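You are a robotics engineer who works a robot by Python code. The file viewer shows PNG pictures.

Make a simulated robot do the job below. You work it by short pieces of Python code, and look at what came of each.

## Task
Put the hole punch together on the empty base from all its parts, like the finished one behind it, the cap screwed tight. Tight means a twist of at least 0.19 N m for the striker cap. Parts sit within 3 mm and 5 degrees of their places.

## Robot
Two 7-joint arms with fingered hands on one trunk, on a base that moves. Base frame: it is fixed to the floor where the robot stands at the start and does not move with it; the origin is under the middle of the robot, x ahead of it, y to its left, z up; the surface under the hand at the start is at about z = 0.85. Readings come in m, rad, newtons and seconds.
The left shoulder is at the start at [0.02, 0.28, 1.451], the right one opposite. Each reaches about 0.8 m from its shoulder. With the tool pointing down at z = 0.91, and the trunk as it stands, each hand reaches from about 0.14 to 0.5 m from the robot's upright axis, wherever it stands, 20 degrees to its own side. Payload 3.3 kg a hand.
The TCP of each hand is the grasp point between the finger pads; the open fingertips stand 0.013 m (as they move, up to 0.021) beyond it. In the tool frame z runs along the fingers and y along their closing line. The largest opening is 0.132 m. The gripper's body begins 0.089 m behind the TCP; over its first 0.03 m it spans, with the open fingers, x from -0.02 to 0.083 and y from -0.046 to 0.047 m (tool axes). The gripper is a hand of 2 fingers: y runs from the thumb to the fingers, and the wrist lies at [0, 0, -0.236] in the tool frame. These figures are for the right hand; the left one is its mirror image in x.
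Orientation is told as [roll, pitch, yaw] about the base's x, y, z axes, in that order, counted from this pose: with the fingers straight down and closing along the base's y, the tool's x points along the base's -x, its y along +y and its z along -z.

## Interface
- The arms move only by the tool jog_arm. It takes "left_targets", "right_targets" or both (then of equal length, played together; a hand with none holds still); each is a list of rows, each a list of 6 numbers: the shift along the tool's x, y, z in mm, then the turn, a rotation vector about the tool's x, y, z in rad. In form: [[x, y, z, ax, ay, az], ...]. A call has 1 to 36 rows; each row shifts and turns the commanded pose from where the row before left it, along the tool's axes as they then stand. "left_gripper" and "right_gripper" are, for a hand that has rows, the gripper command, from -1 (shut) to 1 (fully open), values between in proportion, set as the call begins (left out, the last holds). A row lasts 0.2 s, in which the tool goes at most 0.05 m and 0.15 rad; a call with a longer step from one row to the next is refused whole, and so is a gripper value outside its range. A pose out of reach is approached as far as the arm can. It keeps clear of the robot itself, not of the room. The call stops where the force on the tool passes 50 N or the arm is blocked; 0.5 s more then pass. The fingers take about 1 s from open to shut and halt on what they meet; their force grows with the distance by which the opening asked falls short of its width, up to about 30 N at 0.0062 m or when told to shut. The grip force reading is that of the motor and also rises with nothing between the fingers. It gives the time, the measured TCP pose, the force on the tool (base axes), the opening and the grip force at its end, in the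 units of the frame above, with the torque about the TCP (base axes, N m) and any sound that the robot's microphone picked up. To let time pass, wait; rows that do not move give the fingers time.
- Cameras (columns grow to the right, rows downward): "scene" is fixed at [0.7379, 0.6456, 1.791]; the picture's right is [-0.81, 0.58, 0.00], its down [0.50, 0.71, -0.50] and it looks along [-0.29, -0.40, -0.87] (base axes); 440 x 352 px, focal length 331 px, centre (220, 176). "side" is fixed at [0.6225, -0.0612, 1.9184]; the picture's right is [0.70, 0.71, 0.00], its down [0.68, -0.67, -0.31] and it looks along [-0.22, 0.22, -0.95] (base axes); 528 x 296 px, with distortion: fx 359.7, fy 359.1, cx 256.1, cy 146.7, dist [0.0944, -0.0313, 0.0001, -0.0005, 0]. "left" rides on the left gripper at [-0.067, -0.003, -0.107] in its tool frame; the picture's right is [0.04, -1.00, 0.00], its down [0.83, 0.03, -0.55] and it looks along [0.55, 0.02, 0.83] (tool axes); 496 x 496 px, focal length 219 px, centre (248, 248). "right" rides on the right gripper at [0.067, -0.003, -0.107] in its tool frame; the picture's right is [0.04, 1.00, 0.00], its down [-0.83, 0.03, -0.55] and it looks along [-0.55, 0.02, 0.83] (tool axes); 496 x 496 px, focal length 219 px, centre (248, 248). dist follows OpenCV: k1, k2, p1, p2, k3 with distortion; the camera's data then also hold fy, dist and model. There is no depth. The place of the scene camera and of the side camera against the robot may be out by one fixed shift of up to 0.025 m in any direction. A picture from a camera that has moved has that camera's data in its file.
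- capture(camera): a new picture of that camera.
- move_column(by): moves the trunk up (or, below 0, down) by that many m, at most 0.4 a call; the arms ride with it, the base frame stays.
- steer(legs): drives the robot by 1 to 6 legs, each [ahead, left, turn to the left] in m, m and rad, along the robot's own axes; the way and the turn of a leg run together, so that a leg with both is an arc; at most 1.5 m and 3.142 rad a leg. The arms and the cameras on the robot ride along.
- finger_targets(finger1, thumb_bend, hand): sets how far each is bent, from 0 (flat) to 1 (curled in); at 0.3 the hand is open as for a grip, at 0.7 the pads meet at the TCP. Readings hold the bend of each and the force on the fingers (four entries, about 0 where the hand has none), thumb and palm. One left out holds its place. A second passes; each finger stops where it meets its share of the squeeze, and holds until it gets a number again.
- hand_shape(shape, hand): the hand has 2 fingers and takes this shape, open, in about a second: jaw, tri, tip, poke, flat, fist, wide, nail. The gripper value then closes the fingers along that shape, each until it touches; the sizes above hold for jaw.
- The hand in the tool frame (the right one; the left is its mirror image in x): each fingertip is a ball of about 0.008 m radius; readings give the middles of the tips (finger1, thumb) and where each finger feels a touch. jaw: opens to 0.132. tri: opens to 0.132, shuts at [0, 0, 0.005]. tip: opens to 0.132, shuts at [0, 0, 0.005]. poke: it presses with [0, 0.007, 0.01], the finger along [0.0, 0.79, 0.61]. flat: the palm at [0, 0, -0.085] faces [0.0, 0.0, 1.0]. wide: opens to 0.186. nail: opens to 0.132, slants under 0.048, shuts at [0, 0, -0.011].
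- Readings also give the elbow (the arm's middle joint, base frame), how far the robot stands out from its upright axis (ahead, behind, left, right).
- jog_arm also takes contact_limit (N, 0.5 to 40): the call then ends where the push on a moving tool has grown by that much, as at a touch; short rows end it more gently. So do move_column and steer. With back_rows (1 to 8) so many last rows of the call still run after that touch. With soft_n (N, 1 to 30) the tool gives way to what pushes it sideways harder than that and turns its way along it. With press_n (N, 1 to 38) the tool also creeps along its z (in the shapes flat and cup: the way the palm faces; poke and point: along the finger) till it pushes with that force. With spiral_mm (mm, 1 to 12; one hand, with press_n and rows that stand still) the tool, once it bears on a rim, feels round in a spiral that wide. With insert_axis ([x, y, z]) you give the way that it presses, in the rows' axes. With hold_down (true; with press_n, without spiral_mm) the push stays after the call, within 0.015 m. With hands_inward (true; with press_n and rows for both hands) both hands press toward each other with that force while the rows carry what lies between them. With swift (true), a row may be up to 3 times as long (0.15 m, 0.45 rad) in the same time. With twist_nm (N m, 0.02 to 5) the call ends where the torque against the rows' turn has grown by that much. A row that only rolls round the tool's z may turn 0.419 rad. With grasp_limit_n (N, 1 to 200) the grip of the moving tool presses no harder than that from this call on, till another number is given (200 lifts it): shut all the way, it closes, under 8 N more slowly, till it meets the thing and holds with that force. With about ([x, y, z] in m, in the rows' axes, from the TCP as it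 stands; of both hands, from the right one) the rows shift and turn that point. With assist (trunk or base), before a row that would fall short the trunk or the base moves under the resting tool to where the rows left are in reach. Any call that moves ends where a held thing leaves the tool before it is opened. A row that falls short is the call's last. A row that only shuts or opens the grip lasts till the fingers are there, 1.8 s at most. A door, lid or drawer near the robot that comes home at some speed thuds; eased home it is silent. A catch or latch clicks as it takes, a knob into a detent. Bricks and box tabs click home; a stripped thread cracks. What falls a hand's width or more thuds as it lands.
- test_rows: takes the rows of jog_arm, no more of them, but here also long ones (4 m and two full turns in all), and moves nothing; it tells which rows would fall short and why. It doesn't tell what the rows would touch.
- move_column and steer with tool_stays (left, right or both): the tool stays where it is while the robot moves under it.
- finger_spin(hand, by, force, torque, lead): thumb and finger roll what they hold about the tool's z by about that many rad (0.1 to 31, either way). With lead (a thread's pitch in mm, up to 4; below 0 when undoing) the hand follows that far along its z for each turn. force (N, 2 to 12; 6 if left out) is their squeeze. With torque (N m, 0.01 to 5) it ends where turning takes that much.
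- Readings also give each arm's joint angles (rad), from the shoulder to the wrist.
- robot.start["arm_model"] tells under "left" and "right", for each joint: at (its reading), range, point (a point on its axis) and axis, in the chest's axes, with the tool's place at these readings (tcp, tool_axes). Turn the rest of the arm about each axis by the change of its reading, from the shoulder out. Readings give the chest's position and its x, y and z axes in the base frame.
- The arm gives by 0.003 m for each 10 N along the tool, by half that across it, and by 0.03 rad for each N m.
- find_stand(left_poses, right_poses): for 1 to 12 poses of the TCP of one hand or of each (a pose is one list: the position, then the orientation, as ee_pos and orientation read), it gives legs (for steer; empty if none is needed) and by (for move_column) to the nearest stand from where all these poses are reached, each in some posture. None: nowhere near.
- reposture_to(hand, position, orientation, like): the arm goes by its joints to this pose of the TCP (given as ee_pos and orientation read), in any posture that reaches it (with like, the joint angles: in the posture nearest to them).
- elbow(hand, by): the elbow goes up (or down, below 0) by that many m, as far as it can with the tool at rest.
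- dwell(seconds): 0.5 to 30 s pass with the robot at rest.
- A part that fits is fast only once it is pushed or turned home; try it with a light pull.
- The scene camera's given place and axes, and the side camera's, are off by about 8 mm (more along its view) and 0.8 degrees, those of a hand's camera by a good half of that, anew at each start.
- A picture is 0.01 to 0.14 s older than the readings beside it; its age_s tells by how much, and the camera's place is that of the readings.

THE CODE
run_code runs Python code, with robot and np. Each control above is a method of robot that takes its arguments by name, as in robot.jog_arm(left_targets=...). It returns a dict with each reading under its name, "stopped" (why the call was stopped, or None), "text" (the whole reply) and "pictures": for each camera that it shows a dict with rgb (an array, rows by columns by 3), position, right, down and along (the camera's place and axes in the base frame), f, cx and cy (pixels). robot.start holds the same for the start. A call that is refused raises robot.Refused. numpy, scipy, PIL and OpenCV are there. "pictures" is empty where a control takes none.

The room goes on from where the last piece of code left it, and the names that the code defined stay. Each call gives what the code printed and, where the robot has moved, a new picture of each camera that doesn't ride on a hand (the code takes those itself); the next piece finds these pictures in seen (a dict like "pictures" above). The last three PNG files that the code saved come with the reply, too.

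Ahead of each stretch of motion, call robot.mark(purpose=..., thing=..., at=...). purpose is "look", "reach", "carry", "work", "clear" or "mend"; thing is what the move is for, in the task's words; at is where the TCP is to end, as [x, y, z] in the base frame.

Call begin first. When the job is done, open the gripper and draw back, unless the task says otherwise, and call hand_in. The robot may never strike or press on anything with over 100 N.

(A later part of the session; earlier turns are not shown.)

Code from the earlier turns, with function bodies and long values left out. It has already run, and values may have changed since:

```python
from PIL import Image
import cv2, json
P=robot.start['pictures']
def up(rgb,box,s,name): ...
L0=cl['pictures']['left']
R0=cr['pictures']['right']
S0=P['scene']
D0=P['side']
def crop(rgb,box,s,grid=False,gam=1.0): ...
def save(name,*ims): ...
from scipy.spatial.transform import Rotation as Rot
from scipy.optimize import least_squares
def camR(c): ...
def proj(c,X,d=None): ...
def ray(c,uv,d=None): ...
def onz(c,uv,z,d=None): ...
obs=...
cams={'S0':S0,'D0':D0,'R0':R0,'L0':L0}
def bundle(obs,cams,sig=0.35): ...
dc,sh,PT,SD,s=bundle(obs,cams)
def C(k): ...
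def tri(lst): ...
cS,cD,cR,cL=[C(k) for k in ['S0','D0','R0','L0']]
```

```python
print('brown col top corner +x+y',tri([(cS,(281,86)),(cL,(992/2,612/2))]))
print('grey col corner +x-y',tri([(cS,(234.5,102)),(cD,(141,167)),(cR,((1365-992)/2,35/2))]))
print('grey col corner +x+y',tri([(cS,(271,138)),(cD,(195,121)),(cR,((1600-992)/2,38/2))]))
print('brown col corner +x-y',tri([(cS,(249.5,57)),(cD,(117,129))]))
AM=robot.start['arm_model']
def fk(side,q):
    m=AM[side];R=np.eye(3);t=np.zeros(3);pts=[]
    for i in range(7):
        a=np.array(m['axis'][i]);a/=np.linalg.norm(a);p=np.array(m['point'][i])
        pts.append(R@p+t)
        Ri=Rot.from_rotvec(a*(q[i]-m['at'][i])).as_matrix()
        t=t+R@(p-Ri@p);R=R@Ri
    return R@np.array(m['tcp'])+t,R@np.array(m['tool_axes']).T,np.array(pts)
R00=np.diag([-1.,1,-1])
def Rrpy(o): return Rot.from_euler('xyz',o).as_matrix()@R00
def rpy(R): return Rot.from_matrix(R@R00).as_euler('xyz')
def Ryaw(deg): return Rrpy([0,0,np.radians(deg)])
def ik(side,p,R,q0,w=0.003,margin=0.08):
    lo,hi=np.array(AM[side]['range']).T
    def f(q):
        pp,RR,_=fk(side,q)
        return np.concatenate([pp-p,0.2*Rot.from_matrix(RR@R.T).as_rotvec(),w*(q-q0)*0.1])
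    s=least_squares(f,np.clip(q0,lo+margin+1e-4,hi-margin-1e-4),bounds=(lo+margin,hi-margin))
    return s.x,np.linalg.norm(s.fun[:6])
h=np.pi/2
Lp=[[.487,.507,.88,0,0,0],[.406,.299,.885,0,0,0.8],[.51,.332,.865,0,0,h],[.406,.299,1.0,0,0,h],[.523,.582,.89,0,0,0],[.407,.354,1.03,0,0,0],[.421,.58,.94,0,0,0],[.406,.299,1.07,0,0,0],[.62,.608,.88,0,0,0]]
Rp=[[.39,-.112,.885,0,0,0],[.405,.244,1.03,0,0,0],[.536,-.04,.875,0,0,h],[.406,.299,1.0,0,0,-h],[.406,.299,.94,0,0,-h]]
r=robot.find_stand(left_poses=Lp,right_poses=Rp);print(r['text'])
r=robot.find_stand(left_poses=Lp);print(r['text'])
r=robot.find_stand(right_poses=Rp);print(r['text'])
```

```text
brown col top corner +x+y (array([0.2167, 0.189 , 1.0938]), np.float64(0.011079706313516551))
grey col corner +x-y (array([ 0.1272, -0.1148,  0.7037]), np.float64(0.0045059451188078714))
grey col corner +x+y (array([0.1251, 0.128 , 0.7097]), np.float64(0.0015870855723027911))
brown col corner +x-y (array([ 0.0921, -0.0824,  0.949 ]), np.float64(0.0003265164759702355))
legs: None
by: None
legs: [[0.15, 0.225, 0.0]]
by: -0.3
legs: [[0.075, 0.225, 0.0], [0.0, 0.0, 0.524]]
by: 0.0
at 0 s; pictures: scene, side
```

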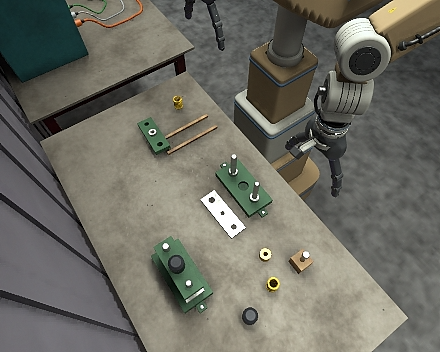

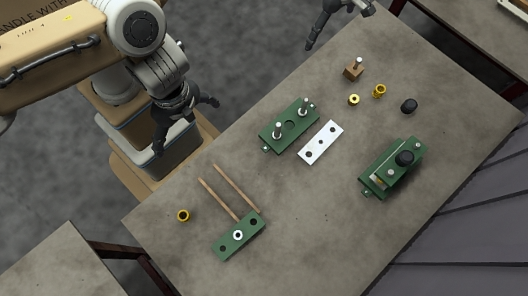

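```python
save('a.png',crop(S0['rgb'],(0,20,220,150),6,20,0.5))
save('b.png',crop(D0['rgb'],(0,190,180,296),5,20,0.5),crop(D0['rgb'],(370,0,528,130),5,20,0.5))
save('c.png',crop(R0['rgb'],(0,0,330,200),4,20,0.5))
import time
qL0=np.array(AM['left']['at']);qR0=np.array(AM['right']['at'])
rng=np.random.default_rng(0)
def reach(side,stand,p,yaw,q0,tries=0):
    x,y,th,dz=stand
    Rz=Rot.from_euler('z',th).as_matrix()
    pc=Rz.T@(np.array(p)-np.array([x,y,0]))-np.array([0.0065,0.0038,1.447+dz])
    q,e=ik(side,pc,Rz.T@Ryaw(yaw),q0)
    for i in range(tries):
        if e<1e-3:break
        lo,hi=np.array(AM[side]['range']).T
        q,e=ik(side,pc,Rz.T@Ryaw(yaw),rng.uniform(lo,hi))
    return q,e
t=time.time()
for stand in [(0.13,0.25,0,-0.1),(0.13,0.25,0,-0.2)]:
  print(stand)
  for side,q0,lst in [('left',qL0,[('die',[.487,.507,.88]),('base',[.406,.299,.885]),('baseup',[.406,.299,1.06]),('plate',[.51,.332,.865]),('spr',[.523,.582,.89]),('pun',[.421,.58,.94]),('punup',[.421,.58,1.06]),('cap',[.62,.608,.88])]),('right',qR0,[('spr',[.39,-.112,.885]),('postA',[.405,.244,1.03]),('tp',[.536,-.04,.875]),('baseup',[.406,.299,1.0]),('base',[.406,.299,.94])])]:
    for n,p in lst:
        q,e=reach(side,stand,p,0,q0); print(side,n,np.round(q,2),round(e,4))
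print(time.time()-t)
```

```text
(0.13, 0.25, 0, -0.1)
left die [-1.07  2.49  0.27  2.11 -0.3  -0.08 -2.02] 0.1134
left base [-1.07  2.49  0.5   2.39 -0.31 -0.16 -1.8 ] 0.2077
left baseup [-1.07  2.49  1.04  2.41 -0.72  0.04 -1.43] 0.1223
left plate [-1.07  2.49  0.48  2.2  -0.29 -0.1  -1.89] 0.2154
left spr [-1.07  2.49  0.2   1.95 -0.3   0.01 -2.1 ] 0.0901
left pun [-1.07  2.49  0.25  2.17 -0.45 -0.12 -1.99] 0.0262
left punup [-0.8   2.41  0.52  2.3  -0.87  0.13 -1.82] 0.0
left cap [-1.07  2.49  0.21  1.76 -0.26  0.09 -2.15] 0.1315
right spr [ 1.46  0.99 -2.22  2.02 -0.91 -0.35  0.93] 0.0
right postA [ 1.69 -0.18 -1.75  1.73 -1.35  0.09  1.9 ] 0.0
right tp [ 1.46  0.49 -2.17  1.38 -0.91  0.02  0.93] 0.0
right baseup [ 1.55 -0.32 -1.73  1.45 -1.39 -0.    1.77] 0.0071
right base [ 1.33 -0.32 -1.74  1.31 -1.39 -0.19  1.63] 0.0078
(0.13, 0.25, 0, -0.2)
left die [-1.07  2.49  0.57  2.09 -0.64  0.02 -1.89] 0.0473
left base [-1.07  2.49  0.76  2.41 -0.51 -0.09 -1.61] 0.1511
left baseup [-1.07  2.49  1.45  2.38 -0.99  0.3  -1.26] 0.1027
left plate [-1.07  2.49  0.69  2.2  -0.46 -0.04 -1.78] 0.1546
left spr [-1.07  2.49  0.5   1.87 -0.68  0.16 -2.06] 0.024
left pun [-0.88  2.42  0.52  2.28 -0.85  0.07 -1.83] 0.0
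left punup [-0.47  2.41  0.58  2.3  -1.    0.48 -1.83] 0.0
left cap [-1.07  2.49  0.42  1.64 -0.52  0.24 -2.18] 0.0669
right spr [ 1.69  1.11 -2.03  2.27 -1.27 -0.18  1.12] 0.0
right postA [ 1.97 -0.14 -1.62  1.77 -1.39  0.37  1.94] 0.0
right tp [ 1.67  0.59 -2.05  1.61 -1.15  0.07  1.01] 0.0
right baseup [ 1.88 -0.32 -1.65  1.53 -1.39  0.3   1.86] 0.0036
right base [ 1.68 -0.32 -1.7   1.5  -1.39  0.12  1.83] 0.006
2.756525993347168
at 0 s; pictures: a.png, b.png, c.png
```

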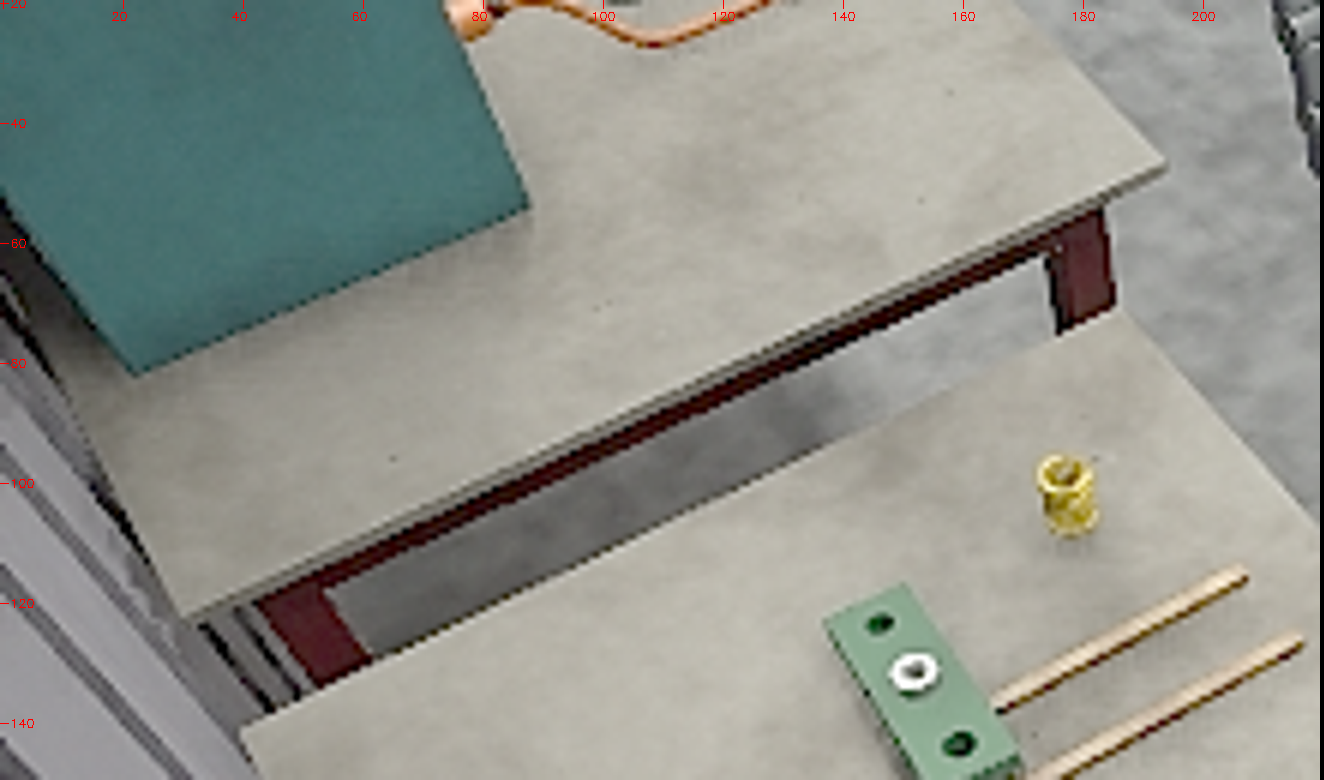

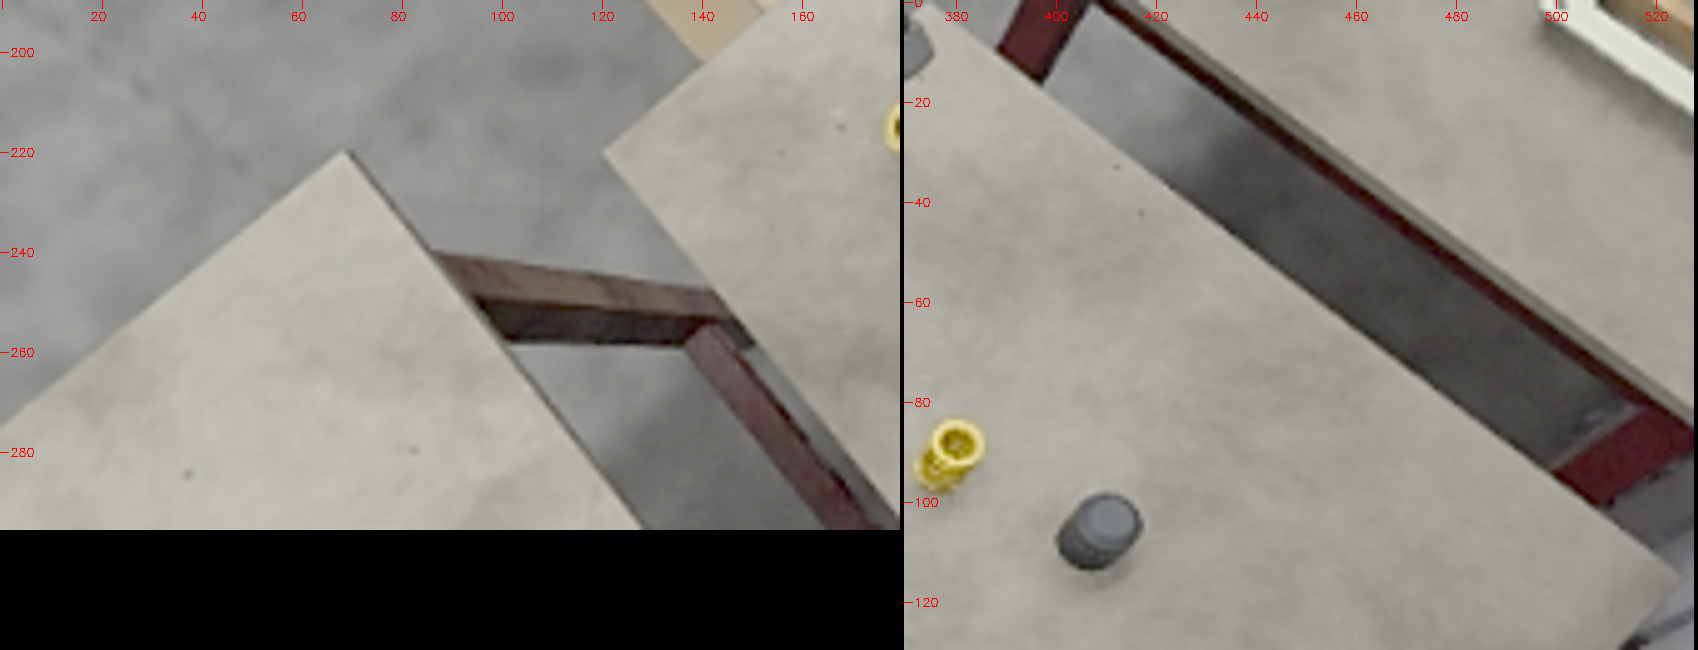

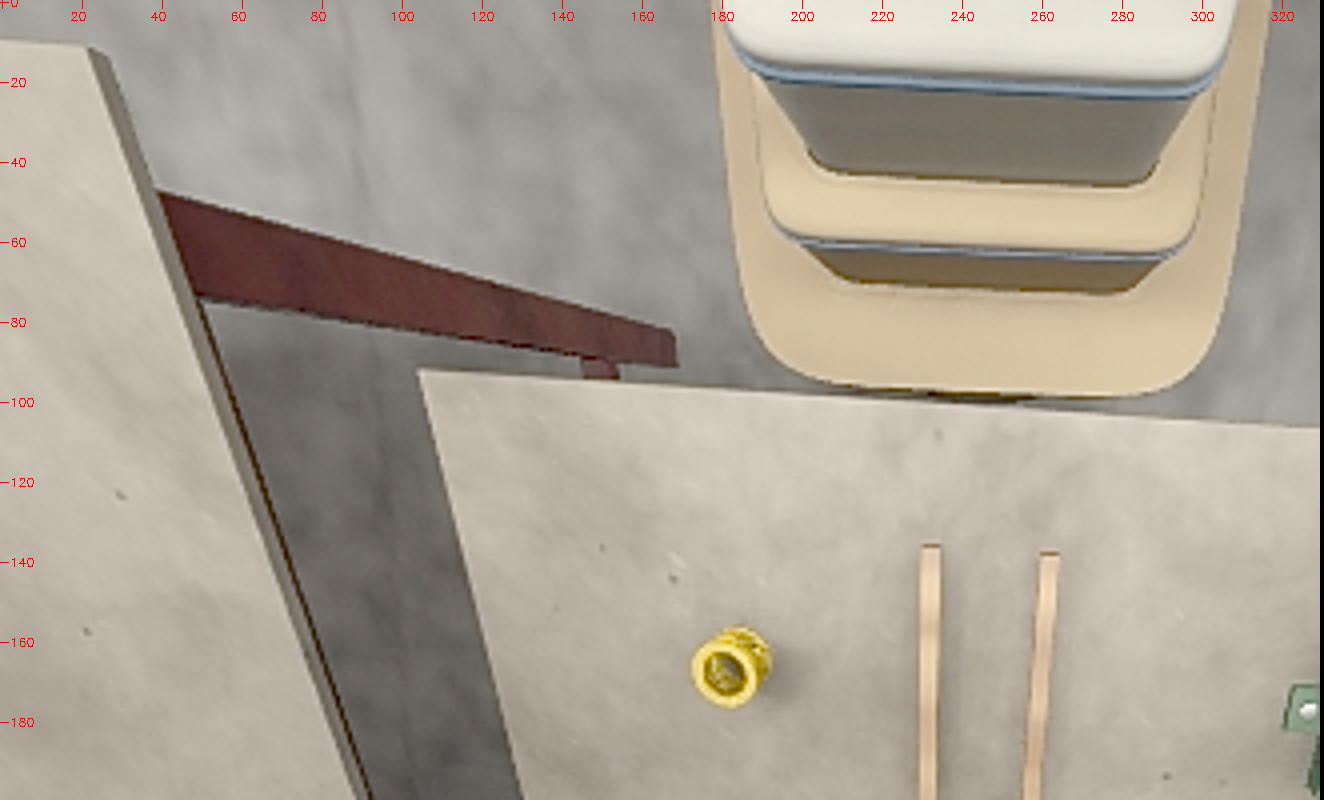

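```python
qLn=np.array([1.5,0.5,-2.1,1.6,-1.0,0.0,0.0])
print(fk('left',qLn)[0],fk('right',qLn)[0])
print(fk('left',qL0)[2]);print(fk('right',qR0)[2])
lo,hi=np.array(AM['left']['range']).T
sols=[]
for i in range(30):
    q,e=reach('left',(0.13,0.27,0,-0.15),[.487,.507,.88],0,rng.uniform(lo,hi))
    if e<1e-3: sols.append(q)
for q in sorted(sols,key=lambda q:q[0]): print(np.round(q,2),np.round(fk('left',q)[2][3],2))
```

```text
[ 0.3568  0.2428 -0.4438] [ 0.3567 -0.2475 -0.4451]
[[ 0.0148  0.2107  0.0015]
 [ 0.0148  0.2768  0.0016]
 [ 0.0558  0.3436  0.0401]
 [ 0.1752  0.4932  0.1158]
 [ 0.3316  0.4327  0.0068]
 [ 0.3467  0.4482 -0.0606]
 [ 0.347   0.4484 -0.1156]]
[[ 0.0148 -0.2176  0.0005]
 [ 0.0149 -0.2836  0.0003]
 [ 0.0933 -0.2612  0.0316]
 [ 0.2707 -0.1816  0.0989]
 [ 0.3082  0.0147  0.0914]
 [ 0.3365  0.0146  0.0265]
 [ 0.3368  0.0148 -0.0285]]
[ 1.3   0.56 -1.64  1.7  -1.39 -0.25 -2.02] [ 0.27  0.41 -0.07]
[ 1.3   0.56 -1.64  1.7  -1.39 -0.25 -2.02] [ 0.27  0.41 -0.07]
[ 1.34  0.56 -1.72  1.72 -1.33 -0.22 -2.  ] [ 0.27  0.41 -0.06]
[ 1.38  0.55 -1.78  1.72 -1.29 -0.2  -1.98] [ 0.27  0.41 -0.05]
at 0 s; pictures: none, as the robot has not moved
```

```python
def ikm(side,stand,p,R,q0):
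    x,y,th,dz=stand
    Rz=Rot.from_euler('z',th).as_matrix()
    pc=Rz.T@(np.array(p)-np.array([x,y,0]))-np.array([0.0065,0.0038,1.447+dz]);R=Rz.T@R
    lo,hi=np.array(AM[side]['range']).T
    def f(q):
        pp,RR,_=fk(side,q)
        m=np.minimum(q-lo,hi-q)[:6]
        return np.concatenate([(pp-pc)*10,2*Rot.from_matrix(RR@R.T).as_rotvec(),0.02*np.exp(-4*m)])
    s=least_squares(f,q0,max_nfev=40)
    q=s.x;return q,np.linalg.norm(s.fun[:6])/10,np.minimum(q-lo,hi-q)[:6].min()
qLn=np.array([1.5,0.5,-2.0,1.6,-1.0,0.0,-1.5]);qRn=np.array([1.5,0.5,-2.0,1.6,-1.0,0.0,1.5])
TL=[('die',[.487,.507,.88]),('base',[.406,.299,.885]),('baseup',[.406,.299,1.07]),('plate',[.51,.332,.865]),('spr',[.523,.582,.89]),('pun',[.421,.58,.94]),('punup',[.421,.58,1.06]),('cap',[.62,.608,.88])]
TR=[('spr',[.39,-.112,.885]),('postA',[.405,.244,1.03]),('postAd',[.405,.244,.925]),('tp',[.536,-.04,.875]),('baseup',[.406,.299,1.0]),('base',[.406,.299,.94])]
for stand in [(0.13,0.27,0,0),(0.13,0.27,0,-0.05),(0.13,0.27,0,-0.1),(0.13,0.27,0,-0.15),(0.14,0.3,0,-0.1),(0.14,0.33,0,-0.1),(0.14,0.28,0.15,-0.1),(0.14,0.25,0.15,-0.1),(0.14,0.25,0.25,-0.1),(0.14,0.28,0.15,-0.15)]:
    o=[]
    for side,q0,lst in [('left',qLn,TL),('right',qRn,TR)]:
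        for n,p in lst:
            q,e,m=ikm(side,stand,p,Ryaw(0),q0); o.append('%s:%s'%(n,'%.2f'%m if e<0.001 else 'X%.3f'%e))
    print(stand,' '.join(o))
```

```text
(0.13, 0.27, 0, 0) die:0.55 base:0.26 baseup:0.23 plate:-0.00 spr:0.56 pun:0.51 punup:0.36 cap:X0.012 spr:0.66 postA:0.22 postAd:0.24 tp:0.57 baseup:0.07 base:0.07
(0.13, 0.27, 0, -0.05) die:0.50 base:0.24 baseup:0.24 plate:0.21 spr:0.51 pun:0.44 punup:0.27 cap:-0.01 spr:0.56 postA:0.23 postAd:0.23 tp:0.52 baseup:0.07 base:0.07
(0.13, 0.27, 0, -0.1) die:0.46 base:0.23 baseup:0.27 plate:0.27 spr:0.46 pun:0.38 punup:0.21 cap:0.42 spr:0.46 postA:0.24 postAd:0.22 tp:0.47 baseup:0.07 base:0.07
(0.13, 0.27, 0, -0.15) die:0.42 base:0.23 baseup:0.30 plate:0.30 spr:0.41 pun:0.31 punup:0.18 cap:0.39 spr:0.36 postA:0.26 postAd:0.23 tp:0.42 baseup:0.09 base:0.07
(0.14, 0.3, 0, -0.1) die:0.45 base:0.15 baseup:0.18 plate:0.18 spr:0.45 pun:0.37 punup:0.15 cap:0.44 spr:0.47 postA:0.32 postAd:0.30 tp:0.47 baseup:0.16 base:0.15
(0.14, 0.33, 0, -0.1) die:0.45 base:0.06 baseup:0.09 plate:0.05 spr:0.45 pun:0.38 punup:0.16 cap:0.43 spr:0.49 postA:0.41 postAd:0.39 tp:0.48 baseup:0.24 base:0.23
(0.14, 0.28, 0.15, -0.1) die:0.45 base:0.09 baseup:0.12 plate:-0.01 spr:0.45 pun:0.41 punup:0.35 cap:X0.003 spr:0.39 postA:0.37 postAd:0.35 tp:0.48 baseup:0.21 base:0.20
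(0.14, 0.25, 0.15, -0.1) die:0.45 base:0.17 baseup:0.21 plate:0.13 spr:0.45 pun:0.40 punup:0.34 cap:X0.003 spr:0.34 postA:0.29 postAd:0.27 tp:0.47 baseup:0.13 base:0.12
(0.14, 0.25, 0.25, -0.1) die:0.44 base:0.10 baseup:0.13 plate:-0.08 spr:0.44 pun:0.42 punup:0.38 cap:X0.017 spr:0.28 postA:0.36 postAd:0.34 tp:0.48 baseup:0.21 base:0.20
(0.14, 0.28, 0.15, -0.15) die:0.43 base:0.08 baseup:0.14 plate:0.07 spr:0.42 pun:0.39 punup:0.33 cap:0.07 spr:0.24 postA:0.38 postAd:0.35 tp:0.41 baseup:0.23 base:0.21
at 0 s; pictures: none, as the robot has not moved
```

```python
LOG=[]
def st(r,side=None):
    global last; last=r
    print('t',r.get('t'),'stopped:',r['stopped'])
    for s_ in ([side] if side else ['left','right']):
        print(s_,'pos',r[s_+'_ee_pos'],'ori',r[s_+'_orientation'],'F',r[s_+'_contact_force'],'M',r[s_+'_moment'],'open',r[s_+'_opening'],'grip',r[s_+'_finger_force'])
        print('   q',r[s_+'_joint angles'],'tips',r[s_+'_fingertips'],'ff',r[s_+'_finger forces'])
    return r
def snap(cam,key):
    c=robot.capture(camera=cam)['pictures'][cam]; cams[key]=c; return c
robot.mark(purpose='reach',thing='die',at=[0.487,0.507,0.88])
r=st(robot.steer(legs=[[0.04,0.17,0],[0.10,0.115,0]]))
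print(r['text'])
R1=snap('right','R1');L1=snap('left','L1')
save('a.png',crop(L1['rgb'],(0,0,496,496),2,50),crop(R1['rgb'],(0,0,496,496),2,50))
```

```text
t 3.1 stopped: None
left pos [0.4969, 0.7433, 1.1488] ori [-0.002, 0.004, -0.003] F [-0.2, 0.2, -0.5] M [0.03, -0.01, 0.02] open 0.1315 grip 0.1
   q [-0.822, 2.271, 0.358, 1.819, -0.895, 0.304, -2.375] tips [[-0.0003, 0.0747, 0.0044], [0.0002, -0.075, 0.0046]] ff [0.0, 0.0, 0.0, 0.0, 0.1, 0.0]
right pos [0.4856, 0.3092, 1.2375] ori [-0.001, 0.004, 0.0] F [-0.3, -0.1, 0.3] M [0.04, -0.02, 0.03] open 0.1321 grip 0.0
   q [1.946, -0.26, -1.688, 1.295, -1.463, 0.405, 1.555] tips [[0.0006, 0.0739, 0.005], [-0.0001, -0.0739, 0.0049]] ff [0.1, 0.1, 0.0, 0.1, 0.0, 0.0]
t: 3.1
left_ee_pos: [0.4969, 0.7433, 1.1488]
left_orientation: [-0.002, 0.004, -0.003]
left_contact_force: [-0.2, 0.2, -0.5]
left_moment: [0.03, -0.01, 0.02]
left_opening: 0.1315
left_finger_force: 0.1
left_shape: jaw
left_bend: [0.3, 0.3]
left_finger forces: [0.0, 0.0, 0.0, 0.0, 0.1, 0.0]
left_fingertips: [[-0.0003, 0.0747, 0.0044], [0.0002, -0.075, 0.0046]]
left_joint angles: [-0.822, 2.271, 0.358, 1.819, -0.895, 0.304, -2.375]
left_elbow: [0.3217, 0.7877, 1.5668]
right_ee_pos: [0.4856, 0.3092, 1.2375]
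right_orientation: [-0.001, 0.004, 0.0]
right_contact_force: [-0.3, -0.1, 0.3]
right_moment: [0.04, -0.02, 0.03]
right_opening: 0.1321
right_finger_force: 0.0
right_shape: jaw
right_bend: [0.3, 0.3]
right_finger forces: [0.1, 0.1, 0.0, 0.1, 0.0, 0.0]
right_fingertips: [[0.0006, 0.0739, 0.005], [-0.0001, -0.0739, 0.0049]]
right_joint angles: [1.946, -0.26, -1.688, 1.295, -1.463, 0.405, 1.555]
right_elbow: [0.4137, 0.1134, 1.5477]
trunk travel left (down, up): [-0.732, 0.029]
robot x, y, heading: [0.1391, 0.2863, -0.003]
stands out: [0.448, 0.308, 0.576, 0.34]
chest position: [0.1447, 0.2913, 1.4509]
chest axes: [[1.0, -0.0015, -0.0039], [0.0015, 1.0, -0.0027], [0.0039, 0.0027, 1.0]]
at 3 s; pictures: scene, side, a.png
```

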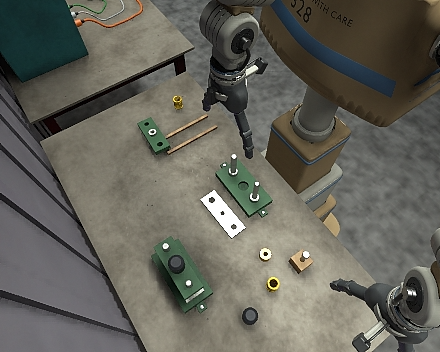

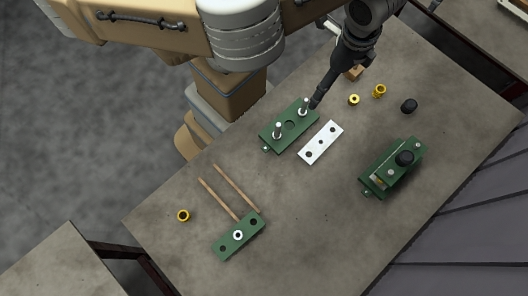

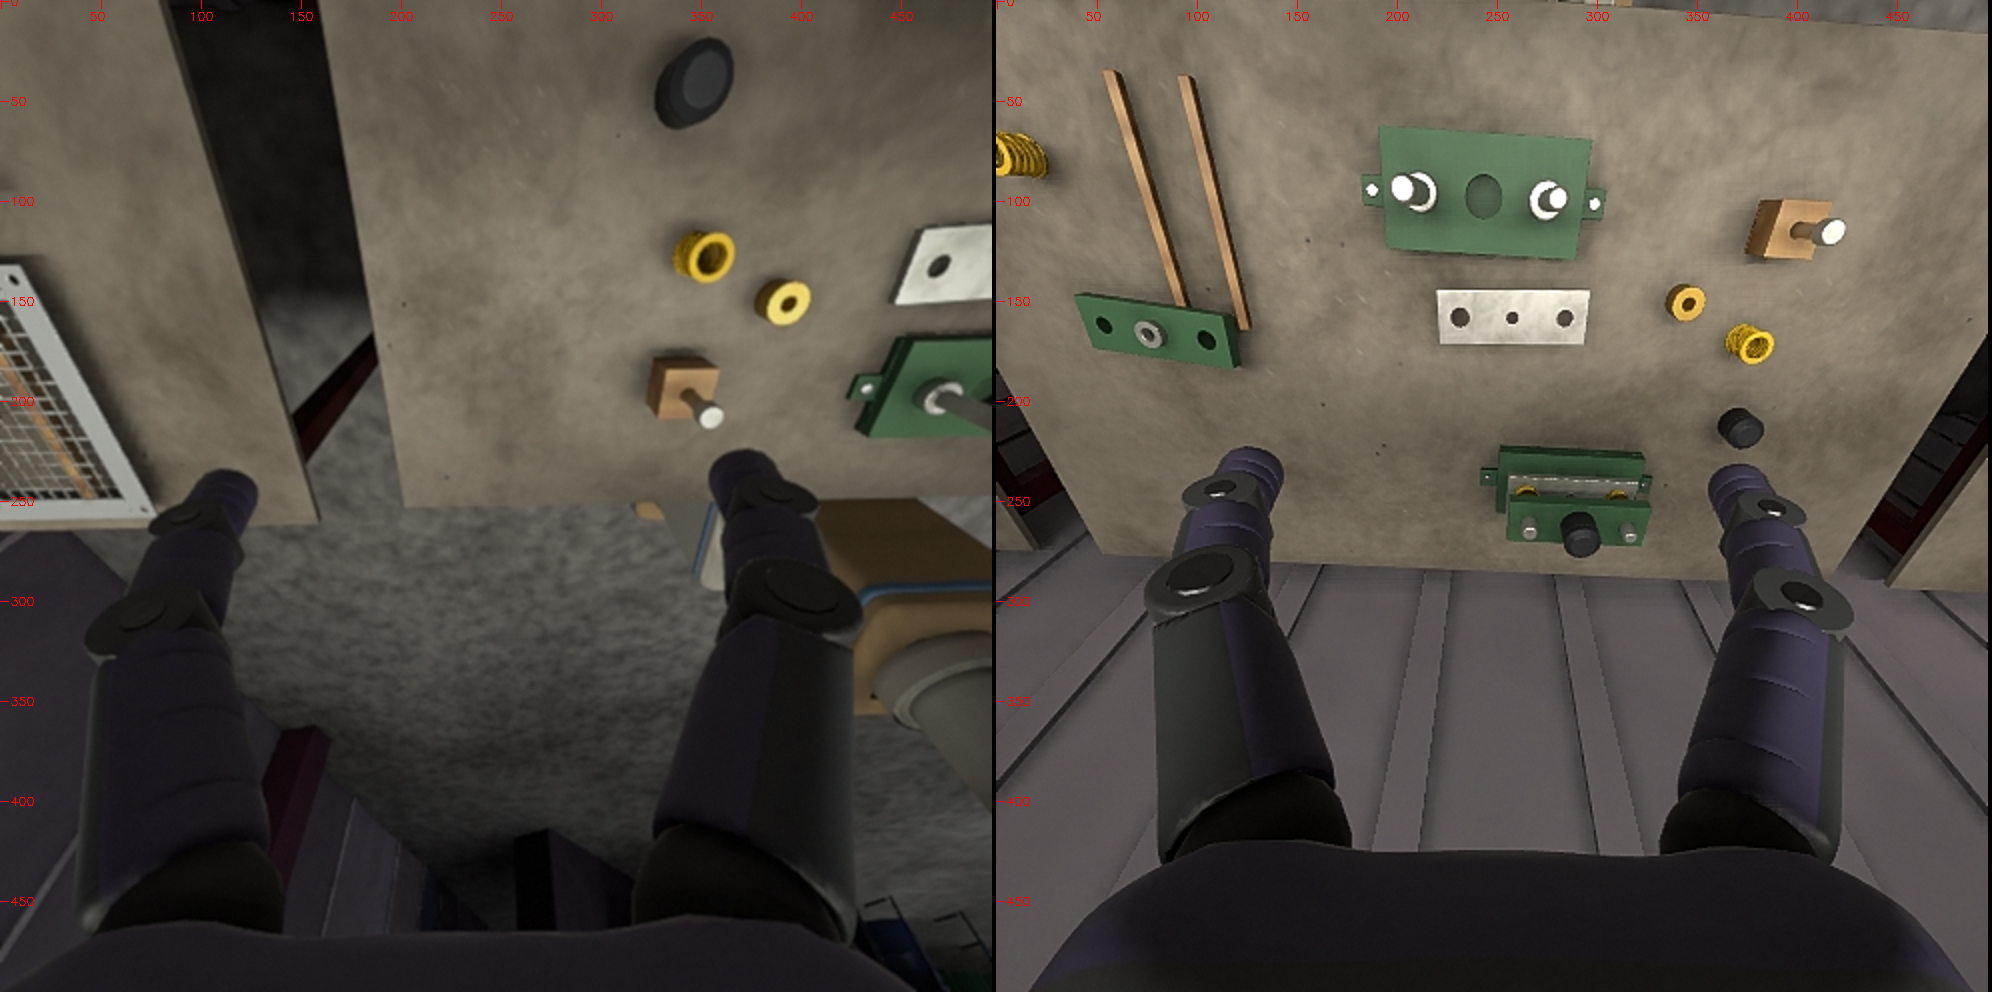

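```python
stand=(0.139,0.286,0,0)
q,e,m=ikm('left',stand,[.487,.507,1.15],Ryaw(50),qLn);print(q,e,m)
robot.mark(purpose='reach',thing='die',at=[0.487,0.507,0.88])
try:
    r=st(robot.reposture_to(hand='left',position=[.487,.507,1.15],orientation=[0,0,np.radians(50)],like=list(map(float,q))))
    L2=snap('left','L2')
    save('a.png',crop(L2['rgb'],(0,0,496,496),2,50))
except robot.Refused as ex: print('refused',ex)
```

```text
[ 1.9861  0.4605 -2.1545  2.01   -1.0656  0.1811 -0.7836] 2.5931023899808407e-06 0.4004875628469391
t 8.4 stopped: None
left pos [0.487, 0.5062, 1.1503] ori [-0.002, 0.002, 0.873] F [-1.2, 0.6, -0.1] M [-0.01, 0.01, 0.01] open 0.1315 grip 0.0
   q [1.953, 0.471, -2.098, 2.025, -1.117, 0.154, -0.77] tips [[-0.0003, 0.0747, 0.0044], [0.0002, -0.075, 0.0046]] ff [0.0, 0.1, 0.1, 0.0, 0.0, 0.1]
right pos [0.4851, 0.3087, 1.2375] ori [-0.001, 0.004, 0.0] F [0.1, -0.1, -0.2] M [-0.02, 0.01, 0.01] open 0.1321 grip 0.0
   q [1.944, -0.267, -1.689, 1.288, -1.463, 0.405, 1.555] tips [[0.0006, 0.0739, 0.005], [-0.0001, -0.0739, 0.0049]] ff [0.1, 0.0, 0.0, 0.0, 0.0, 0.0]
at 8 s; pictures: scene, side, a.png
```

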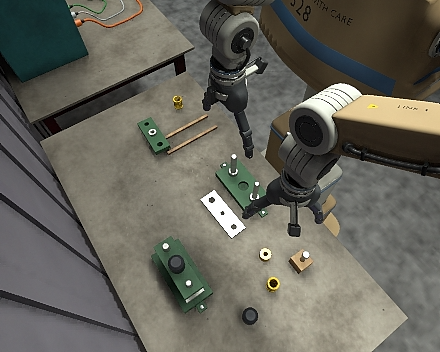

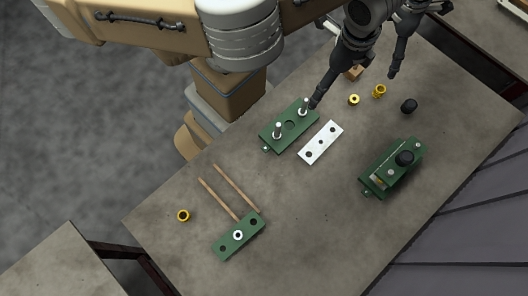

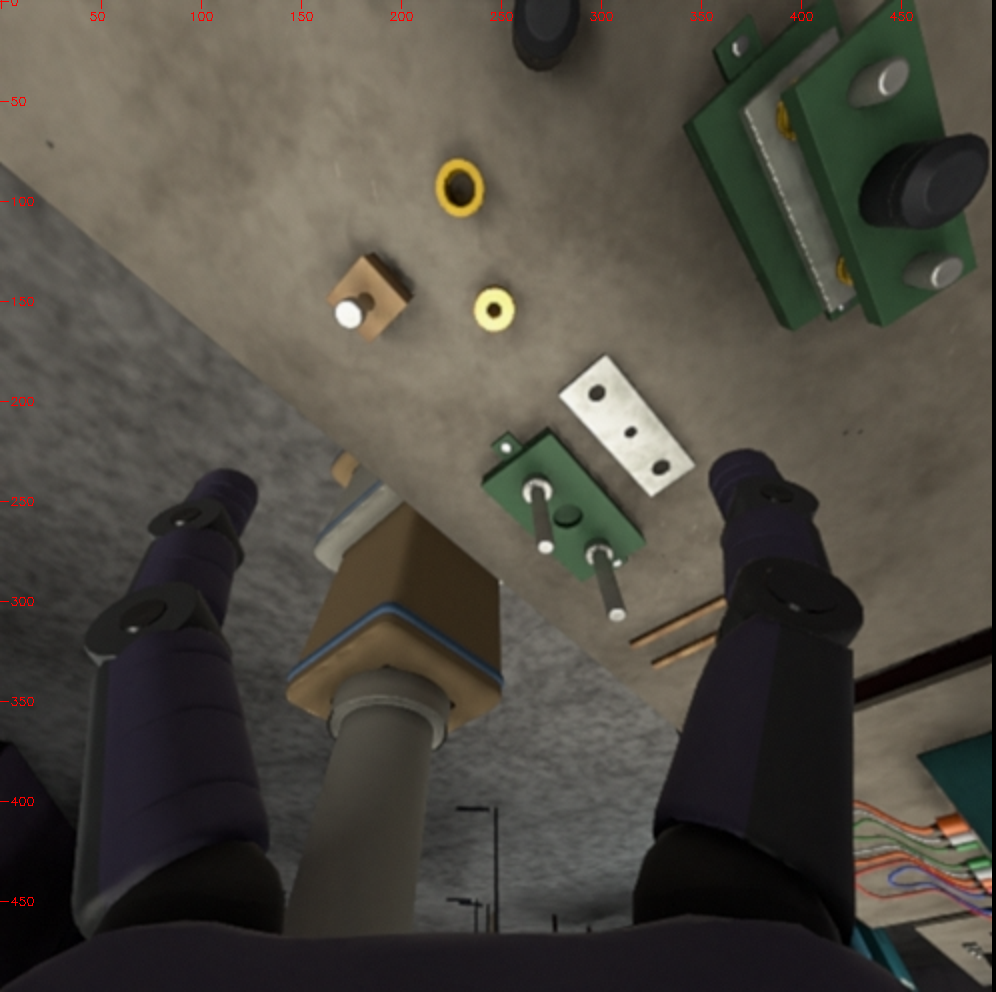

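```python
r=st(robot.move_column(by=-0.1)); print(r['chest position'],r['chest axes'],r['robot x, y, heading'])
L3=snap('left','L3');R2=snap('right','R2')
save('a.png',crop(L3['rgb'],(0,0,496,496),2,50),crop(R2['rgb'],(0,0,496,496),2,50))
```

```text
t 10.2 stopped: None
left pos [0.4864, 0.5065, 1.05] ori [-0.002, 0.002, 0.873] F [0.5, 0.1, -0.6] M [0.0, 0.01, -0.02] open 0.1315 grip 0.2
   q [1.7, 0.548, -1.716, 1.991, -1.454, 0.061, -0.827] tips [[-0.0003, 0.0747, 0.0044], [0.0002, -0.075, 0.0046]] ff [0.1, 0.1, 0.1, 0.0, 0.0, 0.0]
right pos [0.4861, 0.3076, 1.1385] ori [-0.001, 0.002, 0.0] F [0.1, -0.3, -1.2] M [0.01, -0.06, 0.01] open 0.1321 grip 0.0
   q [1.948, -0.265, -1.686, 1.286, -1.466, 0.403, 1.553] tips [[0.0006, 0.0739, 0.005], [-0.0001, -0.0739, 0.0049]] ff [0.0, 0.0, 0.0, 0.1, 0.0, 0.0]
[0.1447, 0.2892, 1.3524] [[1.0, -0.0015, -0.0064], [0.0015, 1.0, -0.0013], [0.0064, 0.0013, 1.0]] [0.139, 0.2861, -0.003]
at 10 s; pictures: scene, side, a.png
```

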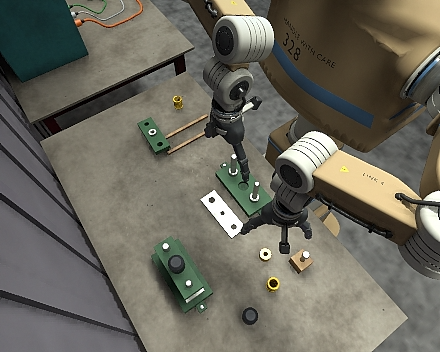

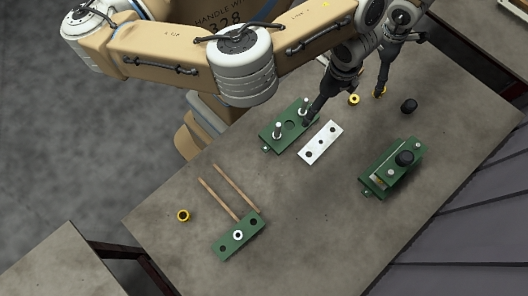

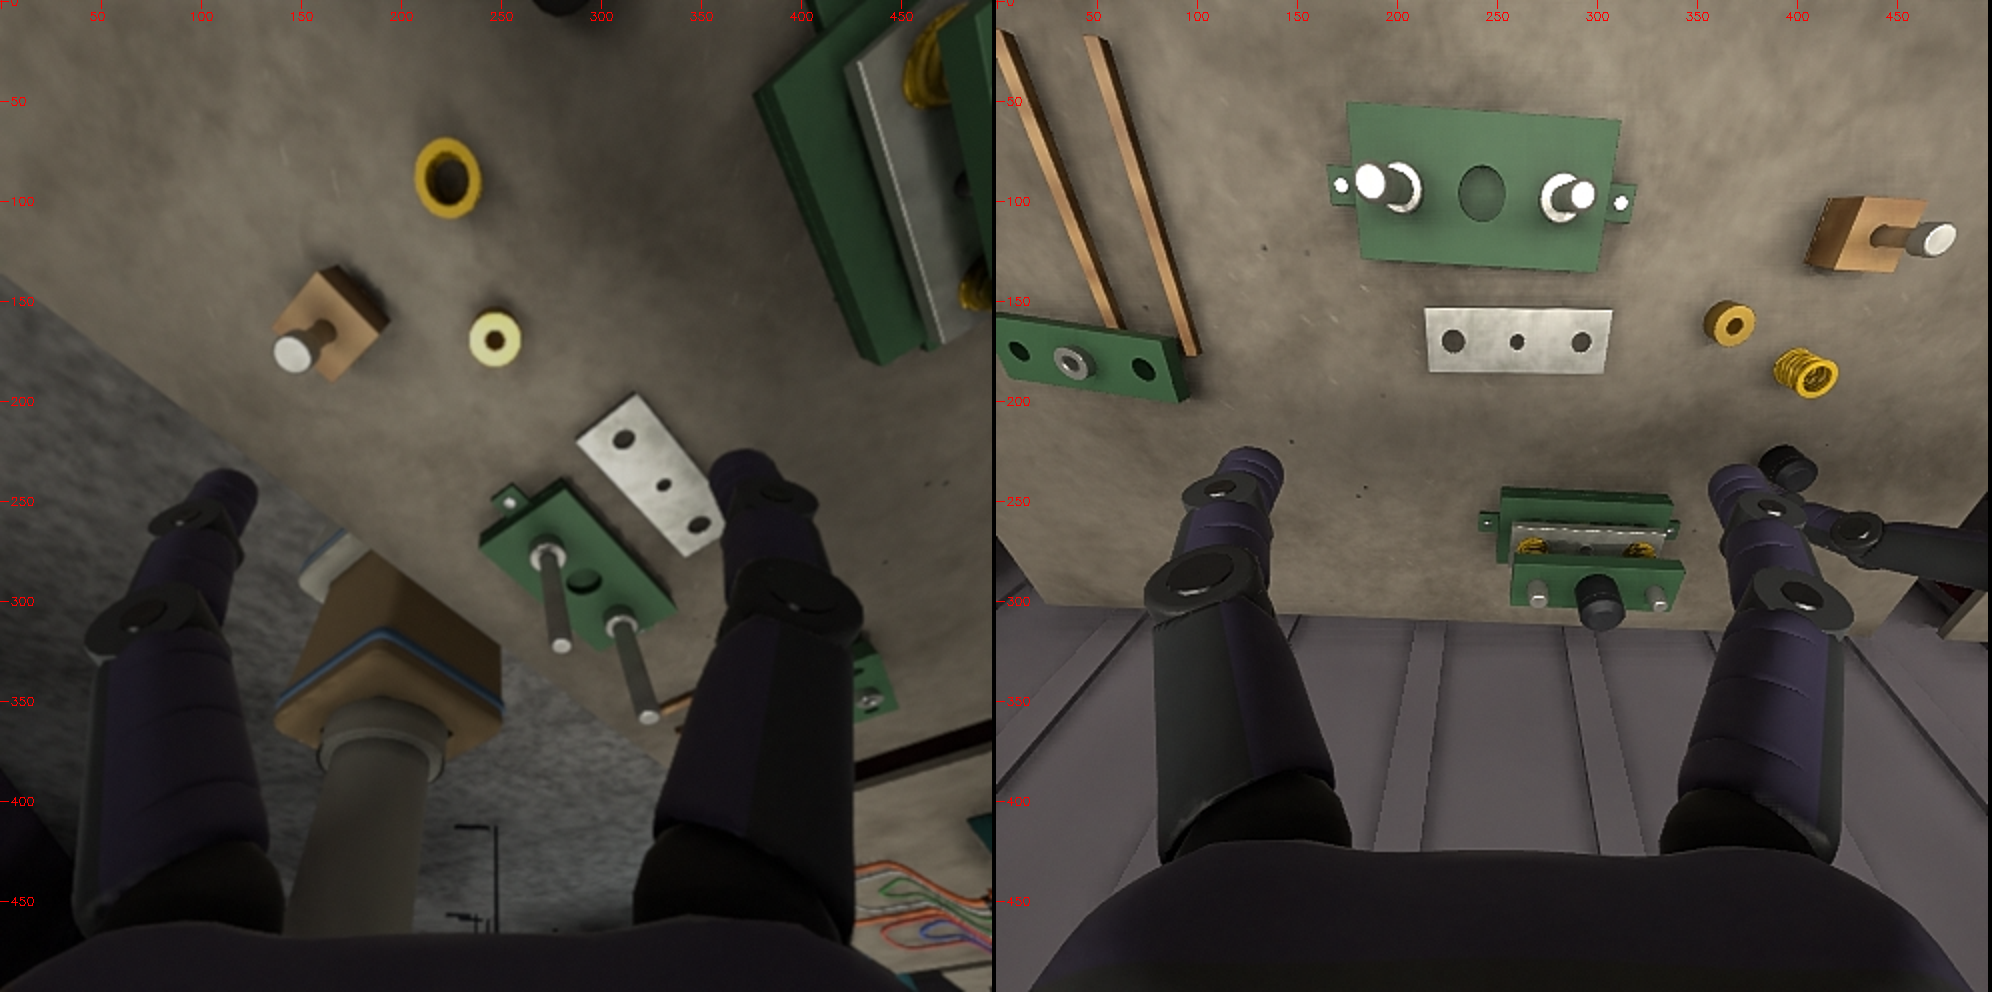

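```python
from scipy.ndimage import map_coordinates, gaussian_filter
def C(k):
    c=dict(cams[k]); d=dc[k[0]]+DP.get(k,0); R=camR(c); p=np.array(c['position'])+R@d[:3]+(sh if k[0] in 'SD' else 0); R=R@Rot.from_rotvec(d[3:]).as_matrix()
    c.update(position=p,right=R[:,0],down=R[:,1],along=R[:,2]); return c
DP={}
def samp(img,uv):
    return np.stack([map_coordinates(img[...,i],[uv[...,1]-0.5,uv[...,0]-0.5],order=3,mode='nearest') for i in range(img.shape[2])],-1)
def edges(c,uv,n,w,col=None):
    img=c.setdefault('_f',c['rgb'].astype(float))
    s=np.arange(-w-0.5,w+0.51,0.25)
    g=samp(img,uv[:,None,:]+s[None,:,None]*n[:,None,:])
    d=g[:,4:]-g[:,:-4]; s=s[2:-2]
    m=np.linalg.norm(d,axis=2) if col is None else np.maximum(-(d@np.array(col,float)),0)
    i=np.clip(np.argmax(m*np.exp(-0.5*(s/(1.5*w))**2),1),1,len(s)-2);k=np.arange(len(uv))
    a,b,cc=m[k,i-1],m[k,i],m[k,i+1];den=a-2*b+cc
    off=np.where(den<-1e-9,0.5*(a-cc)/np.minimum(den,-1e-9),0).clip(-1,1)
    return uv+n*(s[i]+0.25*off)[:,None],b
def circ(X,r,a,Rm=np.eye(3)): return np.array(X)+r*(np.outer(np.cos(a),Rm[:,0])+np.outer(np.sin(a),Rm[:,1]))
def fitc(c,X,r,col=None,arc=None,ws=(3,2,1.2),fixr=False,Rm=np.eye(3)):
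    a=np.linspace(0,2*np.pi,60,endpoint=False) if arc is None else np.radians(np.concatenate([np.linspace(p,q,max(4,int(abs(q-p)/6))) for p,q in np.reshape(arc,(-1,2))]))
    X=np.array(X,float)
    for w in ws:
        uv=proj(c,circ(X,r,a,Rm));t=proj(c,circ(X,r,a+0.01,Rm))-uv;n=np.stack([t[:,1],-t[:,0]],1);n/=np.linalg.norm(n,axis=1)[:,None]
        n*=np.sign(np.sum(n*(uv-proj(c,X)),1))[:,None]
        e,m=edges(c,uv,n,w,col);wt=np.clip(m/np.median(m+1e-6),0,1)*((e>1).all(1)&(e<np.array(c['rgb'].shape[1::-1])-1).all(1))
        f=lambda x: wt*np.sum((proj(c,circ(X+Rm[:,:2]@x[:2]*1e-3,r+(0 if fixr else x[2]*1e-3),a,Rm))-e)*n,1)
        s=least_squares(f,np.zeros(3),loss='cauchy',f_scale=0.3)
        X=X+Rm[:,:2]@s.x[:2]*1e-3; r=r+(0 if fixr else s.x[2]*1e-3)
    return dict(X=X,r=r,uv=proj(c,X),e=e,rms=np.sqrt(np.mean(s.fun**2)),c=c,Rm=Rm)
def tile(fs,name,n=10,sz=150):
    T=[]
    for lab,f in fs:
        c=f['c'];cu=proj(c,circ(f['X'],f['r'],np.linspace(0,6.2832,40),f['Rm']));hw=max(8,np.abs(cu-f['uv']).max()*1.6);s=sz/(2*hw)
        M=np.array([[s,0,(0.5-f['uv'][0]+hw)*s-0.5],[0,s,(0.5-f['uv'][1]+hw)*s-0.5]])
        im=cv2.warpAffine(c['rgb'],M,(sz,sz),flags=cv2.INTER_CUBIC)
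        for p in (cu-f['uv']+hw)*s: cv2.circle(im,(int(p[0]),int(p[1])),1,(255,0,0),-1)
        cv2.putText(im,lab,(2,12),0,0.42,(0,255,255),1);cv2.putText(im,'d%.1f e%.2f'%(f['r']*2e3,f['rms']),(2,sz-4),0,0.42,(0,255,255),1);T.append(im)
    while len(T)%n:T.append(np.zeros_like(T[0]))
    Image.fromarray(np.vstack([np.hstack(T[i:i+n]) for i in range(0,len(T),n)])).save(name)
# rough clicks in the new pictures, for starting values
def px(d,off=0): return {k:((v[0]-off)/2,v[1]/2) for k,v in d.items()}
obs['L1']=px(dict(die=(789,304),spr2=(712,258),pun=(711,417),plB=(938,265),scrB=(867,388),cap=(704,80)))
obs['R1']=px(dict(postA=(1402,188),postB=(1557,198),scrA=(1372,190),scrB=(1594,203),plA=(1460,317),plM=(1512,318),plB=(1565,318),die=(1689,304),spr2=(1756,346),pun=(1833,232),tpB=(1104,325),tpM=(1147,336),tpA=(1206,340),pock=(1484,196)),996)
obs['L2']=px(dict(die=(494,311),spr2=(460,188),pun=(348,315),plB=(597,393),plM=(630,432),plA=(661,467),postB=(546,548),postA=(617,615),scrB=(506,448),pock=(567,516)))
obs['L3']=px(dict(die=(495,341),spr2=(448,178),pun=(292,354),plB=(624,439),plM=(664,485),plA=(699,525),postB=(562,647),postA=(649,717),scrB=(510,503),pock=(583,582)))
obs['R2']=px(dict(postA=(1370,181),postB=(1582,195),scrA=(1341,185),scrB=(1621,203),plA=(1453,341),plM=(1517,342),plB=(1581,342),die=(1734,326),spr2=(1817,379),pun=(1939,239),tpB=(1019,351),tpM=(1070,364),tpA=(1143,370),pock=(1482,193)),996)
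def bundle(obs,sig=0.25,fixed={},X00={}):
    names=sorted({n for o in obs.values() for n in o}); keys=[k for k in obs if k[0] in 'LR']
    X0=[]
    for n in names:
        k=[k for k in obs if n in obs[k]][0]; X0.append(PT[n] if n in PT else onz(C(k),obs[k][n],0.87))
    grp='SDRL';nk=len(keys);o0=27+6*nk
    def res(x):
        d={g:x[6*i:6*i+6] for i,g in enumerate(grp)}; sh=x[24:27]; dp=dict(zip(keys,x[27:o0].reshape(-1,6))); X=x[o0:].reshape(-1,3); r=[]
        for k,o in obs.items():
            idx=[names.index(n) for n in o]; uv=np.array(list(o.values()))
            Y=X[idx]-(sh if k[0] in 'SD' else 0)
            r.append(((proj(cams[k],Y,d[k[0]]+dp.get(k,0))-uv)/(sig*(1.6 if k[0] in 'SD' else 1))).ravel())
        for g in grp:
            s=1 if g in 'SD' else 0.55
            r.append(d[g]/(s*np.array([.005,.005,.008,.008,.008,.008])))
        for k in keys: r.append(dp[k]/np.array([.0004]*3+[.0012]*3))
        r.append(sh/0.012)
        for fn in EXTRA: r.append(np.atleast_1d(fn(d,dict(zip(names,X)),dp)))
        return np.concatenate(r)
    x0=np.concatenate([np.concatenate([dc[g] for g in grp]),sh,np.ravel([DP.get(k,np.zeros(6)) for k in keys]),np.ravel(X0)])
    s=least_squares(res,x0,loss='soft_l1',x_scale=0.001,max_nfev=30)
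    x=s.x; Cv=np.linalg.inv(s.jac.T@s.jac); sd=np.sqrt(np.diag(Cv))
    return {g:x[6*i:6*i+6] for i,g in enumerate(grp)},x[24:27],dict(zip(keys,x[27:o0].reshape(-1,6))),dict(zip(names,x[o0:].reshape(-1,3))),dict(zip(names,sd[o0:].reshape(-1,3))),s
EXTRA=[]
dc,sh,DP,PT,SD,s=bundle(obs,0.4)
print(dc,sh,np.sqrt(np.mean(s.fun**2)))
for n in PT: print(n,PT[n],SD[n])
RAD=dict(postA=.008,postB=.0065,scrA=.004,scrB=.004,plA=.0098,plM=.006,plB=.0085,die=.016,spr2=.0165,spr1=.0165,pun=.009,tpB=.0085,tpA=.0098,tpM=.0125,pock=.0165)
FS=[]
for k in ['L0','L1','L2','L3','R0','R1','R2']:
    c=C(k)
    for n in obs[k]:
        if n in RAD:
            f=fitc(c,onz(c,obs[k][n],PT[n][2]),RAD[n],ws=(1.5,1.2,1)); FS.append((k+' '+n,f))
tile(FS,'a.png',n=12)
```

```text
{'S': array([-0.0014,  0.0006, -0.0026, -0.0042, -0.0021,  0.0008]), 'D': array([-0.0007, -0.0004,  0.0047, -0.0016,  0.0003, -0.0012]), 'R': array([ 0.    ,  0.0005, -0.0068,  0.0023, -0.0046,  0.0032]), 'L': array([ 0.0034, -0.0024,  0.0007,  0.0036,  0.0053, -0.001 ])} [ 0.0035  0.0007 -0.0052] 0.3844927101840843
cap [0.6222 0.6039 0.8885] [0.0009 0.001  0.0036]
die [0.4884 0.5034 0.8785] [0.0009 0.0009 0.0034]
fA [0.7078 0.3572 0.9732] [0.0016 0.0019 0.0049]
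fB [0.7105 0.4669 0.9737] [0.0016 0.0018 0.0049]
fcap [0.709  0.4119 0.9929] [0.0016 0.0018 0.0048]
fscr [0.7063 0.3087 0.8652] [0.0023 0.0021 0.0047]
plA [0.5125 0.2743 0.8633] [0.0011 0.0012 0.0035]
plB [0.5093 0.3843 0.8632] [0.001  0.001  0.0035]
plM [0.5109 0.3294 0.8635] [0.001  0.0011 0.0035]
pock [0.407  0.2973 0.8748] [0.0011 0.0012 0.0036]
postA [0.4062 0.2415 0.974 ] [0.0011 0.0012 0.0034]
postB [0.4081 0.3511 0.9747] [0.001  0.001  0.0033]
pun [0.422  0.5763 0.9423] [0.0009 0.0008 0.0033]
scrA [0.4057 0.1949 0.8626] [0.0012 0.0013 0.0036]
scrB [0.4091 0.3986 0.8639] [0.001  0.001  0.0034]
spr1 [ 0.3911 -0.1148  0.8892] [0.0017 0.0019 0.0047]
spr2 [0.5252 0.5787 0.8924] [0.0009 0.0008 0.0035]
tpA [0.5406 0.0127 0.8823] [0.0015 0.0016 0.0038]
tpB [ 0.532  -0.0964  0.8704] [0.0017 0.0018 0.0039]
tpM [ 0.5366 -0.0431  0.8863] [0.0016 0.0017 0.0038]
at 10 s; pictures: a.png
```

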